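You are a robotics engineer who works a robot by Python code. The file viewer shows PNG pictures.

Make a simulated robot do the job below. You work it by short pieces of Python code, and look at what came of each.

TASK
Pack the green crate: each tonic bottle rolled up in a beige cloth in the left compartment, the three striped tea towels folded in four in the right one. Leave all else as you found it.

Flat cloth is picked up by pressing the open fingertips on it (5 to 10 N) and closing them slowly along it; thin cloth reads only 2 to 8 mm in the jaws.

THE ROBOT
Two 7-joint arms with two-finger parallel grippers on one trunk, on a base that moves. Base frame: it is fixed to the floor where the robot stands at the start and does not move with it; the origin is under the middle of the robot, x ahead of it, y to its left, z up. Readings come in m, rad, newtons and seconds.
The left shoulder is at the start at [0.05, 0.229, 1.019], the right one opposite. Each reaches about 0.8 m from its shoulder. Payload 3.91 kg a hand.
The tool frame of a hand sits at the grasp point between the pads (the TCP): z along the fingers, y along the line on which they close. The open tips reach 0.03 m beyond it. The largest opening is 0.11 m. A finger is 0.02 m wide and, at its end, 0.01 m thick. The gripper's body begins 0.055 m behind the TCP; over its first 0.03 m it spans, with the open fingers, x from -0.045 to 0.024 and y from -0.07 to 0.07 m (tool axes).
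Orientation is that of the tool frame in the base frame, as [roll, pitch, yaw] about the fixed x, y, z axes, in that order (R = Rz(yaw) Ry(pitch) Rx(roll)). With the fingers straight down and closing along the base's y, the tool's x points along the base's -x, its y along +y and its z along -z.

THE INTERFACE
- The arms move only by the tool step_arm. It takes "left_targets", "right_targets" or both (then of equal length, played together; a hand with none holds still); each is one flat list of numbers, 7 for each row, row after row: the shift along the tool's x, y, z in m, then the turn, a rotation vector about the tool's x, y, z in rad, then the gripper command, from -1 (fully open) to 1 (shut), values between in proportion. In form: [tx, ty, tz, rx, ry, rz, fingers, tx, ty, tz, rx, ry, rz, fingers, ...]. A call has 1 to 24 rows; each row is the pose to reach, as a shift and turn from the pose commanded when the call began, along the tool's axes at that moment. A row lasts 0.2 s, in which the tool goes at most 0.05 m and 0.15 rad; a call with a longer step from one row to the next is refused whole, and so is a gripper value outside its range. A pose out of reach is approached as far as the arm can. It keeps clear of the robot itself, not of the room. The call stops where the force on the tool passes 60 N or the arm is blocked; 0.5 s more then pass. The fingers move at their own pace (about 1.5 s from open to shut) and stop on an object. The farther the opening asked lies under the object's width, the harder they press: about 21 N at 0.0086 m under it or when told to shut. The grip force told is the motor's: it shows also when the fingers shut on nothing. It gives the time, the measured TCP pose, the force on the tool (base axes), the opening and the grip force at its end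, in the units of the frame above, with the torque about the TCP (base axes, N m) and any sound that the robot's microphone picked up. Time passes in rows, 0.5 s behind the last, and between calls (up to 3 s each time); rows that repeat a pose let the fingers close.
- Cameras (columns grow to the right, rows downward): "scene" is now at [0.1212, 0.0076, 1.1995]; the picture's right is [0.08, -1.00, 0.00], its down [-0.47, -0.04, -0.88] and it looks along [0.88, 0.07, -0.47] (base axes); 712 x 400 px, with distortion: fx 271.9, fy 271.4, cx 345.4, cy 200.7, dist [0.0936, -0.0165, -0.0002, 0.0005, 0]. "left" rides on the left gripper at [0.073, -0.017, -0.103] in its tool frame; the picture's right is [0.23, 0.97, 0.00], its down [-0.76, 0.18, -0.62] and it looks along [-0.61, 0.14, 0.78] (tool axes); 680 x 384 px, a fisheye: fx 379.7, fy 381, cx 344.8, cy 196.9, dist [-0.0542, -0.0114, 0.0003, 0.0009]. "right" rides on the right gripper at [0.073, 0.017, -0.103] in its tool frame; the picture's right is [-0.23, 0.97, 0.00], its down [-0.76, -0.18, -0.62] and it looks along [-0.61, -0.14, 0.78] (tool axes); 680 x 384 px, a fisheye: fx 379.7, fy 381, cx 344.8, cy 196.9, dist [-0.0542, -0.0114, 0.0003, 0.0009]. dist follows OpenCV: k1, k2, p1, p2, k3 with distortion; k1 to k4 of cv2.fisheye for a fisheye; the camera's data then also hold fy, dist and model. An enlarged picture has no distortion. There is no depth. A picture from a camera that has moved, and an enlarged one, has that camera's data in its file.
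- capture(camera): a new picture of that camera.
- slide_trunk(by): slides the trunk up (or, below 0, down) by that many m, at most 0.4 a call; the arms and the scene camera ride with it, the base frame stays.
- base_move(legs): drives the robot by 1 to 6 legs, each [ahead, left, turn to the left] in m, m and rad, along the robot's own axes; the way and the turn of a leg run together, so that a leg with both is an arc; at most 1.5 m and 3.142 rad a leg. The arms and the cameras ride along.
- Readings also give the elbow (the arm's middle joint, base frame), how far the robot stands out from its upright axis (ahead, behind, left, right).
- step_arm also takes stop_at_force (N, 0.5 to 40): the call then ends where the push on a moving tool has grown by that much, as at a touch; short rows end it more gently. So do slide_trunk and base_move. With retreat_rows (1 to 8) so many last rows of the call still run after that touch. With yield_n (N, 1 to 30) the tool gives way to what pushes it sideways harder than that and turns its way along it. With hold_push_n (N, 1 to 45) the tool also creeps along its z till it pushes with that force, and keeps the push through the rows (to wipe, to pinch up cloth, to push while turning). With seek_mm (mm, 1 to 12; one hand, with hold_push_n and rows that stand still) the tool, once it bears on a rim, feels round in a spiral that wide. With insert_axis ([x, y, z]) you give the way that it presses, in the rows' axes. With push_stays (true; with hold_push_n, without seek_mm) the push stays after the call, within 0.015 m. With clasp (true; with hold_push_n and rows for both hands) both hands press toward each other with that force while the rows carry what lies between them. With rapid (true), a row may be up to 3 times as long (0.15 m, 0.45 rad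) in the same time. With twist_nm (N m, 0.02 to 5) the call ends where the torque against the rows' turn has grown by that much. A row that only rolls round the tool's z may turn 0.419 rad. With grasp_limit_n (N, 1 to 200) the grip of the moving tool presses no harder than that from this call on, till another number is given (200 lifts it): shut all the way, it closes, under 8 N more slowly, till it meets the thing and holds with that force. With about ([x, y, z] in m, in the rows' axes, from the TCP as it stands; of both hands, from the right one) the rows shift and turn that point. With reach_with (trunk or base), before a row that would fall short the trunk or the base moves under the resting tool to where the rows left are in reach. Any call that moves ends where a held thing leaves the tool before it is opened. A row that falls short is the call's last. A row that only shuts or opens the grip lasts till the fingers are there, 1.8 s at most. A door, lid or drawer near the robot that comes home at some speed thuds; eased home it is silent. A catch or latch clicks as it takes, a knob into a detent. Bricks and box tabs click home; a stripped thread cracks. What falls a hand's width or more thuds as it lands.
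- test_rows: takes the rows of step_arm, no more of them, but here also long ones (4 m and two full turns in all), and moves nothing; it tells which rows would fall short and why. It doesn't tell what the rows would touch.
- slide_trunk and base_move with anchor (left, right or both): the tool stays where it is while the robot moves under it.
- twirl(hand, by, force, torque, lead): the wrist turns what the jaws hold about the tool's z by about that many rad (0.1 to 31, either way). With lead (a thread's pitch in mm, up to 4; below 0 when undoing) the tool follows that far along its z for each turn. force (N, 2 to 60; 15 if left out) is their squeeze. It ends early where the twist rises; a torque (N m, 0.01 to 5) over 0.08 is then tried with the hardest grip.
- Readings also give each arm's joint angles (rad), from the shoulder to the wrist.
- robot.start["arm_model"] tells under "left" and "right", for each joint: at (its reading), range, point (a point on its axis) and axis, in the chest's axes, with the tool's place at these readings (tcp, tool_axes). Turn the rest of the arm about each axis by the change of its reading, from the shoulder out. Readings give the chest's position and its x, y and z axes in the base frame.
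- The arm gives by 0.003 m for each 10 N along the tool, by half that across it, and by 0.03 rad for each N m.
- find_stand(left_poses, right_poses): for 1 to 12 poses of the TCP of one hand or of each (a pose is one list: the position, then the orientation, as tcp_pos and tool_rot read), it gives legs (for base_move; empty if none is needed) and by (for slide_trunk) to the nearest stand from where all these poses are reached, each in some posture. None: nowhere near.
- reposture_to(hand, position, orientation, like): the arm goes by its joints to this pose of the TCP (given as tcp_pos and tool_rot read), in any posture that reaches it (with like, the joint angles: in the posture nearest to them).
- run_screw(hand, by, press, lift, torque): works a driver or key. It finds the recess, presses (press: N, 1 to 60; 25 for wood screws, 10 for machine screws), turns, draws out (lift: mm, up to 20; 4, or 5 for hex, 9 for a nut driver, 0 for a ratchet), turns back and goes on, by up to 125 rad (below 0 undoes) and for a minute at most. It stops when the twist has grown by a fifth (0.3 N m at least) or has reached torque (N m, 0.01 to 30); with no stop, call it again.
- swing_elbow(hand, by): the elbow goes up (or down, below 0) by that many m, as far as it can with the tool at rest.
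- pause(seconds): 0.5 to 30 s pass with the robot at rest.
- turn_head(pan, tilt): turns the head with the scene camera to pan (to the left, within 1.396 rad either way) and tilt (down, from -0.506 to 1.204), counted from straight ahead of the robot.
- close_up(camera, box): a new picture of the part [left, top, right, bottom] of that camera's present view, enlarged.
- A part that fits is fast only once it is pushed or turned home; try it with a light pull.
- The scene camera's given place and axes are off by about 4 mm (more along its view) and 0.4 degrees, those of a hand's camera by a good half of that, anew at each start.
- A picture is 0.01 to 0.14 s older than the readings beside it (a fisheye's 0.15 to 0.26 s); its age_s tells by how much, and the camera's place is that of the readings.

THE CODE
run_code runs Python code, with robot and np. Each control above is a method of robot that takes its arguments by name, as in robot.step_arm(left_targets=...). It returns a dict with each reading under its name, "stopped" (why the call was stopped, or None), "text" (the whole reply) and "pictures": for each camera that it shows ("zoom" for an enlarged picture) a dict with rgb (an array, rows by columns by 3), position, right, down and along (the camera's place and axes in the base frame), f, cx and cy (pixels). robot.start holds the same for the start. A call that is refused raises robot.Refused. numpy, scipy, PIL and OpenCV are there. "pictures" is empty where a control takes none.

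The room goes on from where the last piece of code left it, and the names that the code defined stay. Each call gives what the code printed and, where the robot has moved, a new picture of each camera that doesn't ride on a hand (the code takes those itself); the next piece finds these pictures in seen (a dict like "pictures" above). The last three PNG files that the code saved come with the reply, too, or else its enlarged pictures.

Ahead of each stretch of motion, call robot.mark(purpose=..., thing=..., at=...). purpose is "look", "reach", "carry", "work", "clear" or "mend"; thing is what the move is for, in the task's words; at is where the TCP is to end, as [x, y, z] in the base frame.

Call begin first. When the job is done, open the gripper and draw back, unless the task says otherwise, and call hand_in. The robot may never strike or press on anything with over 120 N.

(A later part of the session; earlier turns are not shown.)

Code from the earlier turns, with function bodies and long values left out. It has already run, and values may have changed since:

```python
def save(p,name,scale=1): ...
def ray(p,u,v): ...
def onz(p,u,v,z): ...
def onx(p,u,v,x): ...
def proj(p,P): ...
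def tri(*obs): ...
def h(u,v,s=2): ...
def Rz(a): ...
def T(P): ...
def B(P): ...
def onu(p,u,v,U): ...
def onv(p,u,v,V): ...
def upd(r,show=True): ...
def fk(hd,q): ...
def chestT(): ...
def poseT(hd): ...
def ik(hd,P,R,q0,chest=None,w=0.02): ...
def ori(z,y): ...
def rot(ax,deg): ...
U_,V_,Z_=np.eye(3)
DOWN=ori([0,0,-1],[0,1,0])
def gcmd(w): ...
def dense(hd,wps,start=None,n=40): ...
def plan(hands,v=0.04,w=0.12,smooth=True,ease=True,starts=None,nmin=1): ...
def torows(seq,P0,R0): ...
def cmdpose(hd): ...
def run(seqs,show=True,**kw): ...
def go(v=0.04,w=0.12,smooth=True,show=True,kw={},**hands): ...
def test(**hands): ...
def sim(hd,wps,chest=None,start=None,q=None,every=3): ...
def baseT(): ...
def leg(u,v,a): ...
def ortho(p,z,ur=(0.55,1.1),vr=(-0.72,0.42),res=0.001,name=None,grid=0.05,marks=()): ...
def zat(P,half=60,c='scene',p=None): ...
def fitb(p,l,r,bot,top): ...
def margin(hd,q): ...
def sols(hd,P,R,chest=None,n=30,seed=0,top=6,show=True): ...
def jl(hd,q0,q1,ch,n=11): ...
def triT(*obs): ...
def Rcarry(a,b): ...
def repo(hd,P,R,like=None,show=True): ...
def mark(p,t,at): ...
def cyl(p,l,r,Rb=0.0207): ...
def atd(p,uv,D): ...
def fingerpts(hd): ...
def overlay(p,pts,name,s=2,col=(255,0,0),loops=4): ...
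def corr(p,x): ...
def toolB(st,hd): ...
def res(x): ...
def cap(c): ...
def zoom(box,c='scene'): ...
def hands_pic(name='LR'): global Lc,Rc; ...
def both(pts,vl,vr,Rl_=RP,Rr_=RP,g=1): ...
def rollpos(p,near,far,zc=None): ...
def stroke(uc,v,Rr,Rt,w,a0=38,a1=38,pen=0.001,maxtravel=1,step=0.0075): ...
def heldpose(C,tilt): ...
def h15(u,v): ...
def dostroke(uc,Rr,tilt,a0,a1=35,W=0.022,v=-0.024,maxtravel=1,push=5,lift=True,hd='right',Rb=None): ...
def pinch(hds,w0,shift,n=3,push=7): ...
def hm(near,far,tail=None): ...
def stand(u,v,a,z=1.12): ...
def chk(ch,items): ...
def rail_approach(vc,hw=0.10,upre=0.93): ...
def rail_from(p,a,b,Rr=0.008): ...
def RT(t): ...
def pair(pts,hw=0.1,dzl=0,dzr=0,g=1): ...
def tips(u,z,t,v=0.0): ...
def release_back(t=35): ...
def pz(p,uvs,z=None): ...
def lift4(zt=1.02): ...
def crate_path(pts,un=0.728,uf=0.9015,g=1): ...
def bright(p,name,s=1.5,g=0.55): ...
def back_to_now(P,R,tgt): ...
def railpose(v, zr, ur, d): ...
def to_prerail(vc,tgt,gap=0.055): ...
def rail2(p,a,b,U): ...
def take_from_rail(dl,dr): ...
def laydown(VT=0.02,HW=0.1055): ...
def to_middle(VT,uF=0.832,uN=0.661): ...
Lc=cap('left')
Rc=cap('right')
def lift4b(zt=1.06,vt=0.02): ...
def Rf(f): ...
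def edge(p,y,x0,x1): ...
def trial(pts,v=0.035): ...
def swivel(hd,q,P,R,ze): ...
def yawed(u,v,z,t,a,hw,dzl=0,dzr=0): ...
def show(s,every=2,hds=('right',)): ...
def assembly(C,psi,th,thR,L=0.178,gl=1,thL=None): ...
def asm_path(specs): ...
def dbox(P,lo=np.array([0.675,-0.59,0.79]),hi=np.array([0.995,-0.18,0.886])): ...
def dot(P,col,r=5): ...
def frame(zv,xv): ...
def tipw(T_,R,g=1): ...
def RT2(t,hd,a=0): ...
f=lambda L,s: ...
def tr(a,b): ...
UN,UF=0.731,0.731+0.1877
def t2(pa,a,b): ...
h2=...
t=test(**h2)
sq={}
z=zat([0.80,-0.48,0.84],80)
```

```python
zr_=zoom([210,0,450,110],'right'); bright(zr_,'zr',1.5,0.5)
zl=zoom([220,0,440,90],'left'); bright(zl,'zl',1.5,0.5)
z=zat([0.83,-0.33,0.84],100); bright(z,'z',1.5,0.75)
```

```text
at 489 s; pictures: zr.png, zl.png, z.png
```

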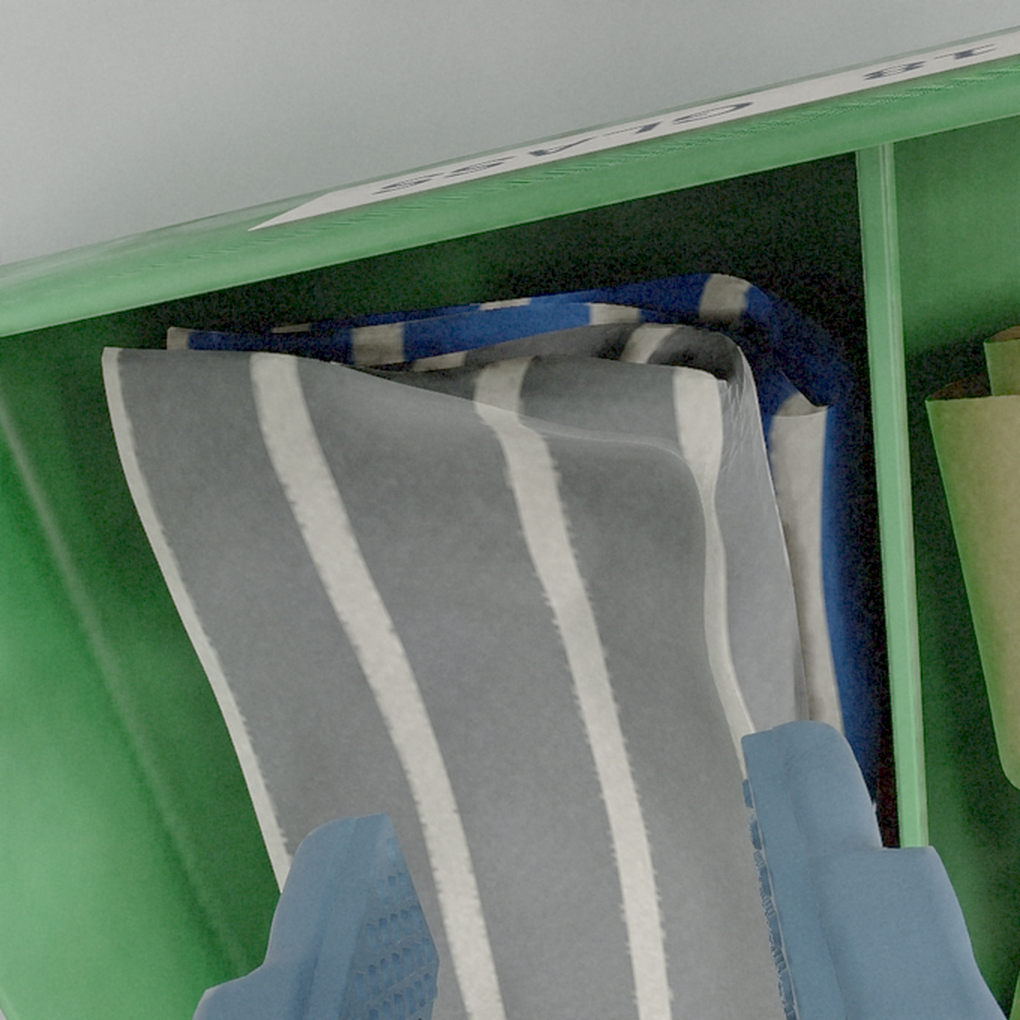

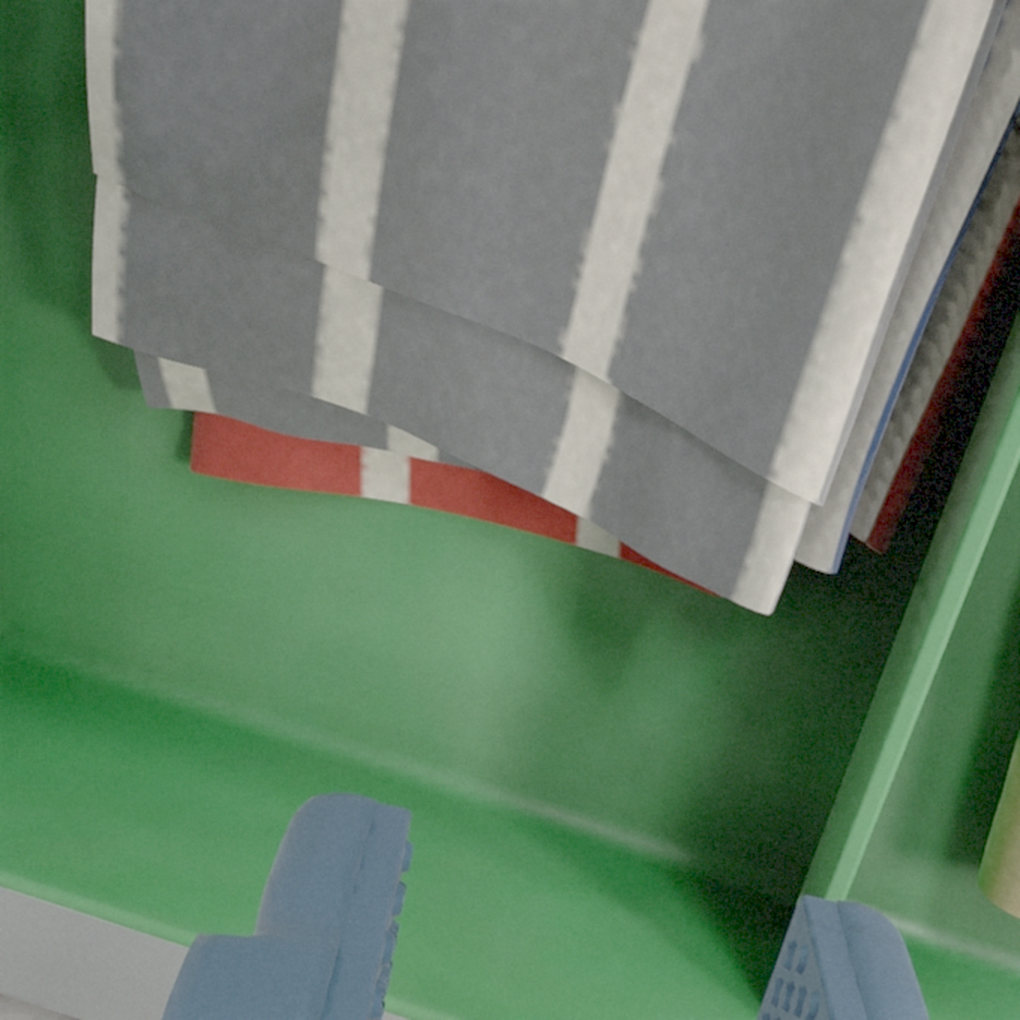

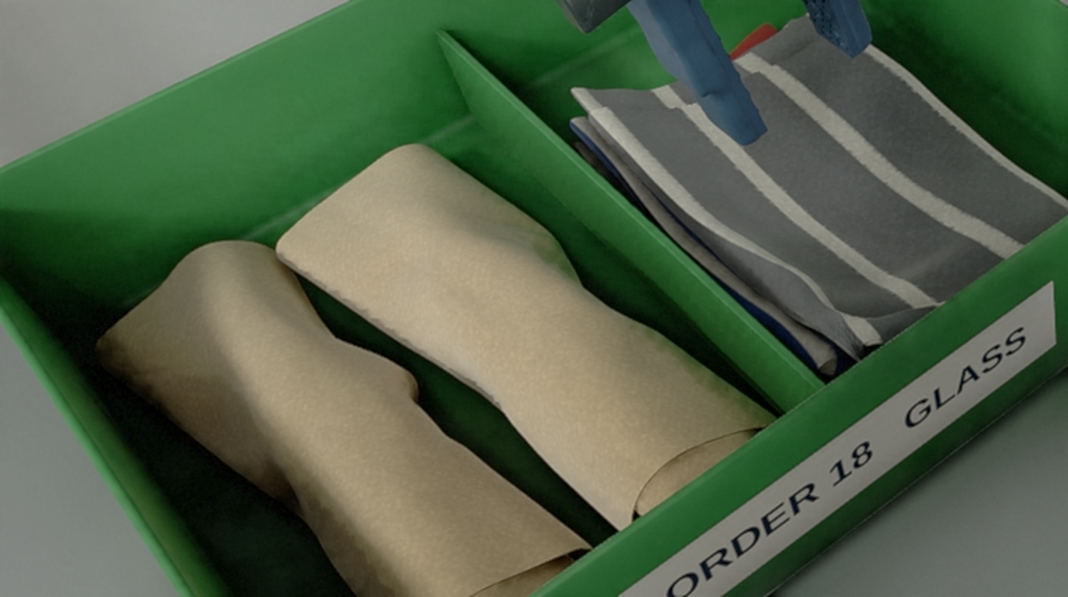

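```python
hh=dict(left=[([0.87,-0.33,1.045],rot(U_,-12)@DOWN,gcmd(0.07)),([0.76,-0.13,1.07],rot(U_,-12)@DOWN,-1)],right=[([0.69,-0.385,1.04],rot(U_,-8)@DOWN,gcmd(0.07)),([0.585,-0.30,1.05],DOWN,-1)])
s=plan(hh); t=test(**s); show(s,2,('right',))
if 'every row' in t['text']:
    mark('clear','green crate',[0.76,-0.13,1.07])
    r=run(s)
    z=zat([0.83,-0.39,0.84],150); bright(z,'z',1.5,0.8)
```

```text
TEST: every row is in reach
0 [ 0.724 -0.41   1.01 ] elb [ 0.457 -0.511  1.19 ] [ 1.69 -0.16 -1.59  1.17  1.52 -1.69  0.53] 0.000
2 [ 0.695 -0.389  1.038] elb [ 0.445 -0.526  1.202] [ 1.72 -0.09 -1.52  1.33  1.59 -1.73  0.64] 0.000
4 [ 0.662 -0.363  1.045] elb [ 0.435 -0.539  1.202] [ 1.72 -0.04 -1.48  1.5   1.64 -1.74  0.77] 0.000
6 [ 0.628 -0.336  1.048] elb [ 0.428 -0.547  1.201] [ 1.71 -0.   -1.44  1.66  1.69 -1.73  0.9 ] 0.000
8 [ 0.593 -0.307  1.05 ] elb [ 0.425 -0.551  1.199] [ 1.7   0.01 -1.41  1.81  1.73 -1.71  1.04] 0.000
L tcpT [ 0.7596 -0.1308  1.0698] w 0.11 g 0.0 F [-0.4, 0.3, -0.5] elbT [0.7432 0.1931 1.159 ] q [1.901, 1.604, -1.471, 2.354, 1.876, -1.669, 1.58]
R tcpT [ 0.5842 -0.2996  1.05  ] w 0.11 g 0.0 F [0.0, -0.2, -0.4] elbT [ 0.427  -0.5506  1.197 ] q [1.696, 0.009, -1.396, 1.843, 1.74, -1.707, 1.077]
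t 491.6 stopped: None
  | left joints allow a turn about the tool's z of: [4.538, -1.396] / right joints allow a turn about the tool's z of: [1.92, -4.014] / stops so far: 1
at 492 s; pictures: scene, z.png
```

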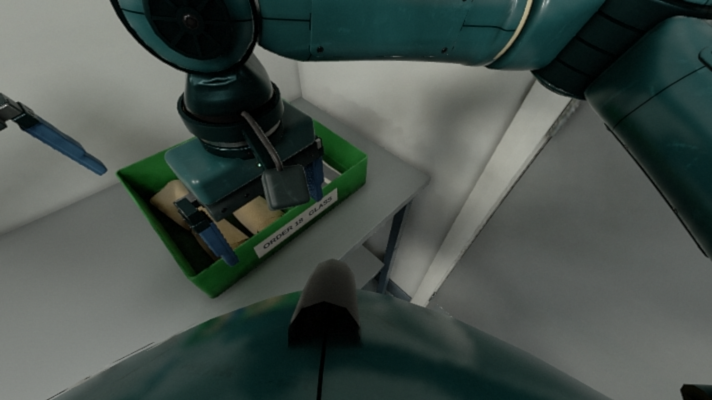

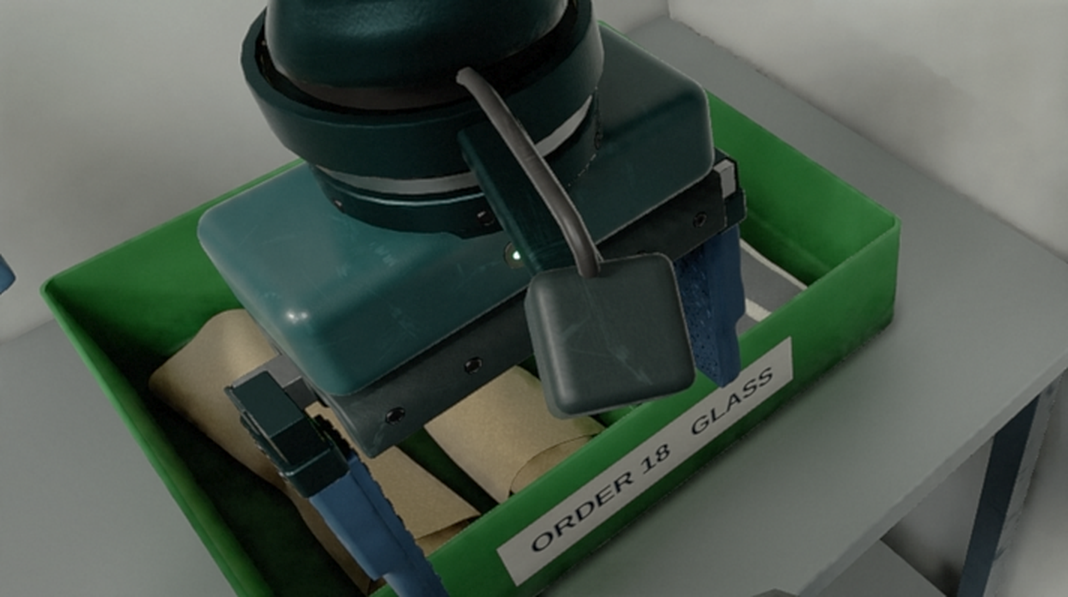

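```python
hands_pic(); bright(Rc,'R',1.8,0.75); bright(Lc,'L',1.8,0.75)
```

```text
at 492 s; pictures: LR.png, R.png, L.png
```

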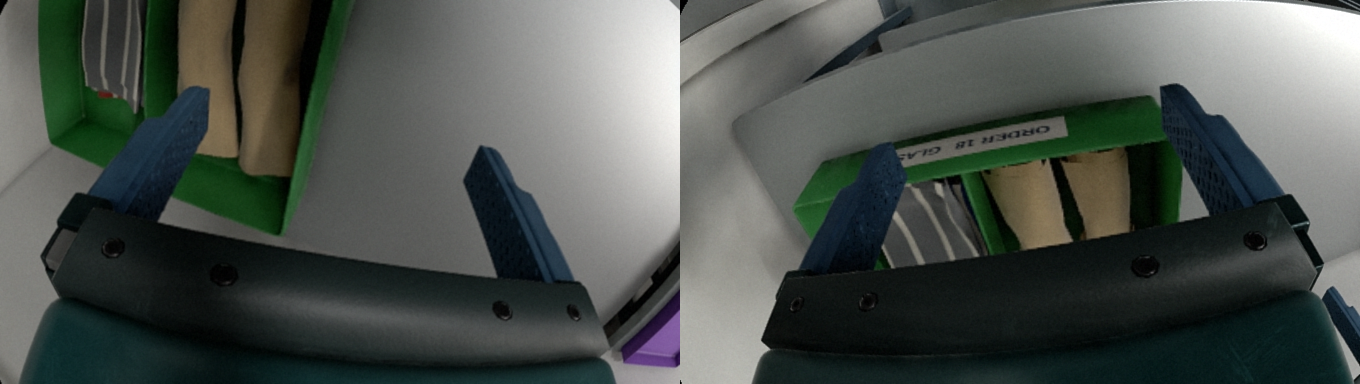

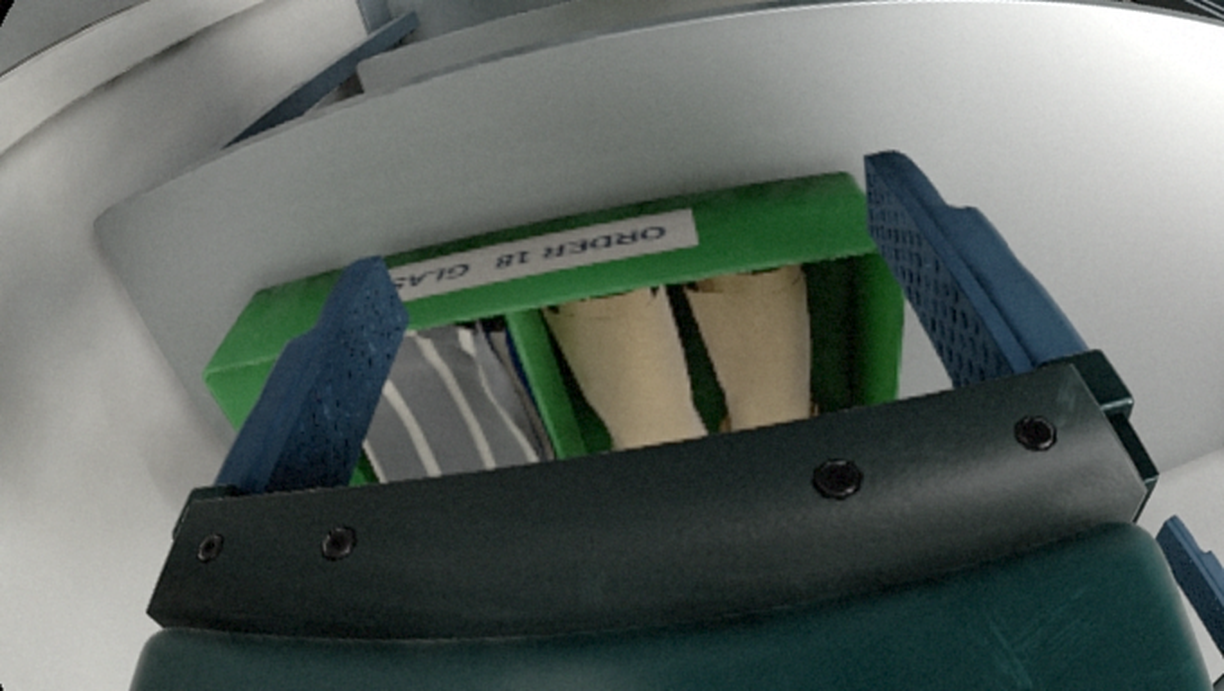

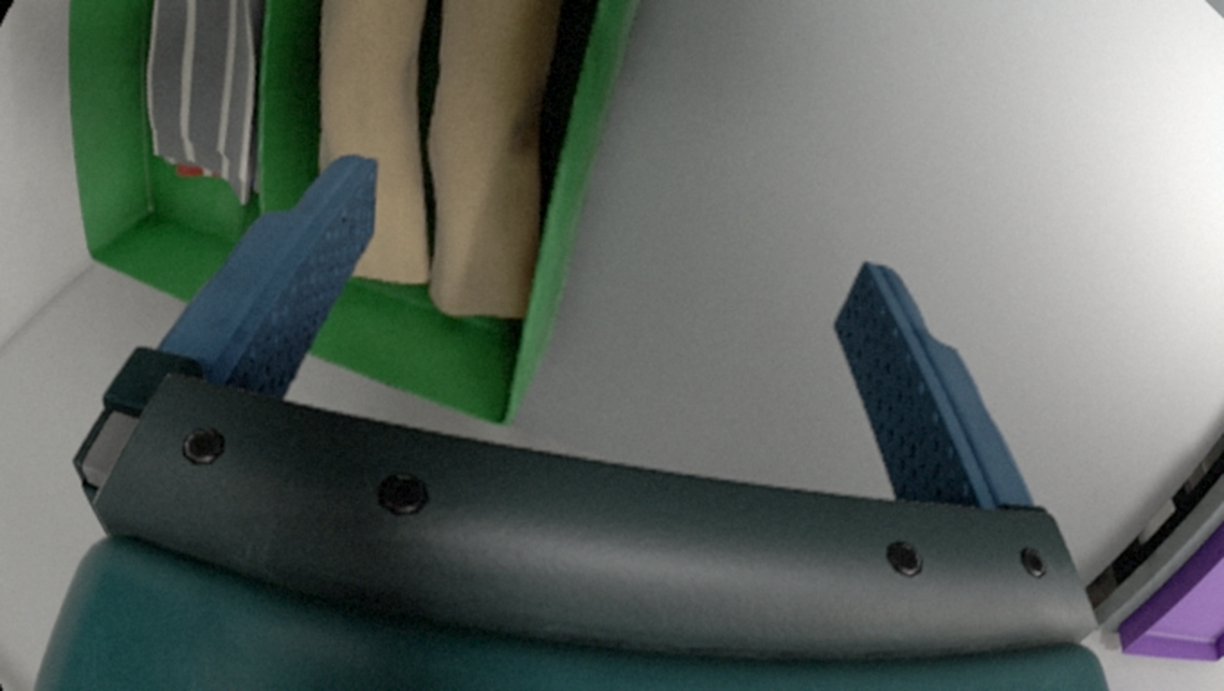

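Request:
hand_in()

```text
Handed in.
```

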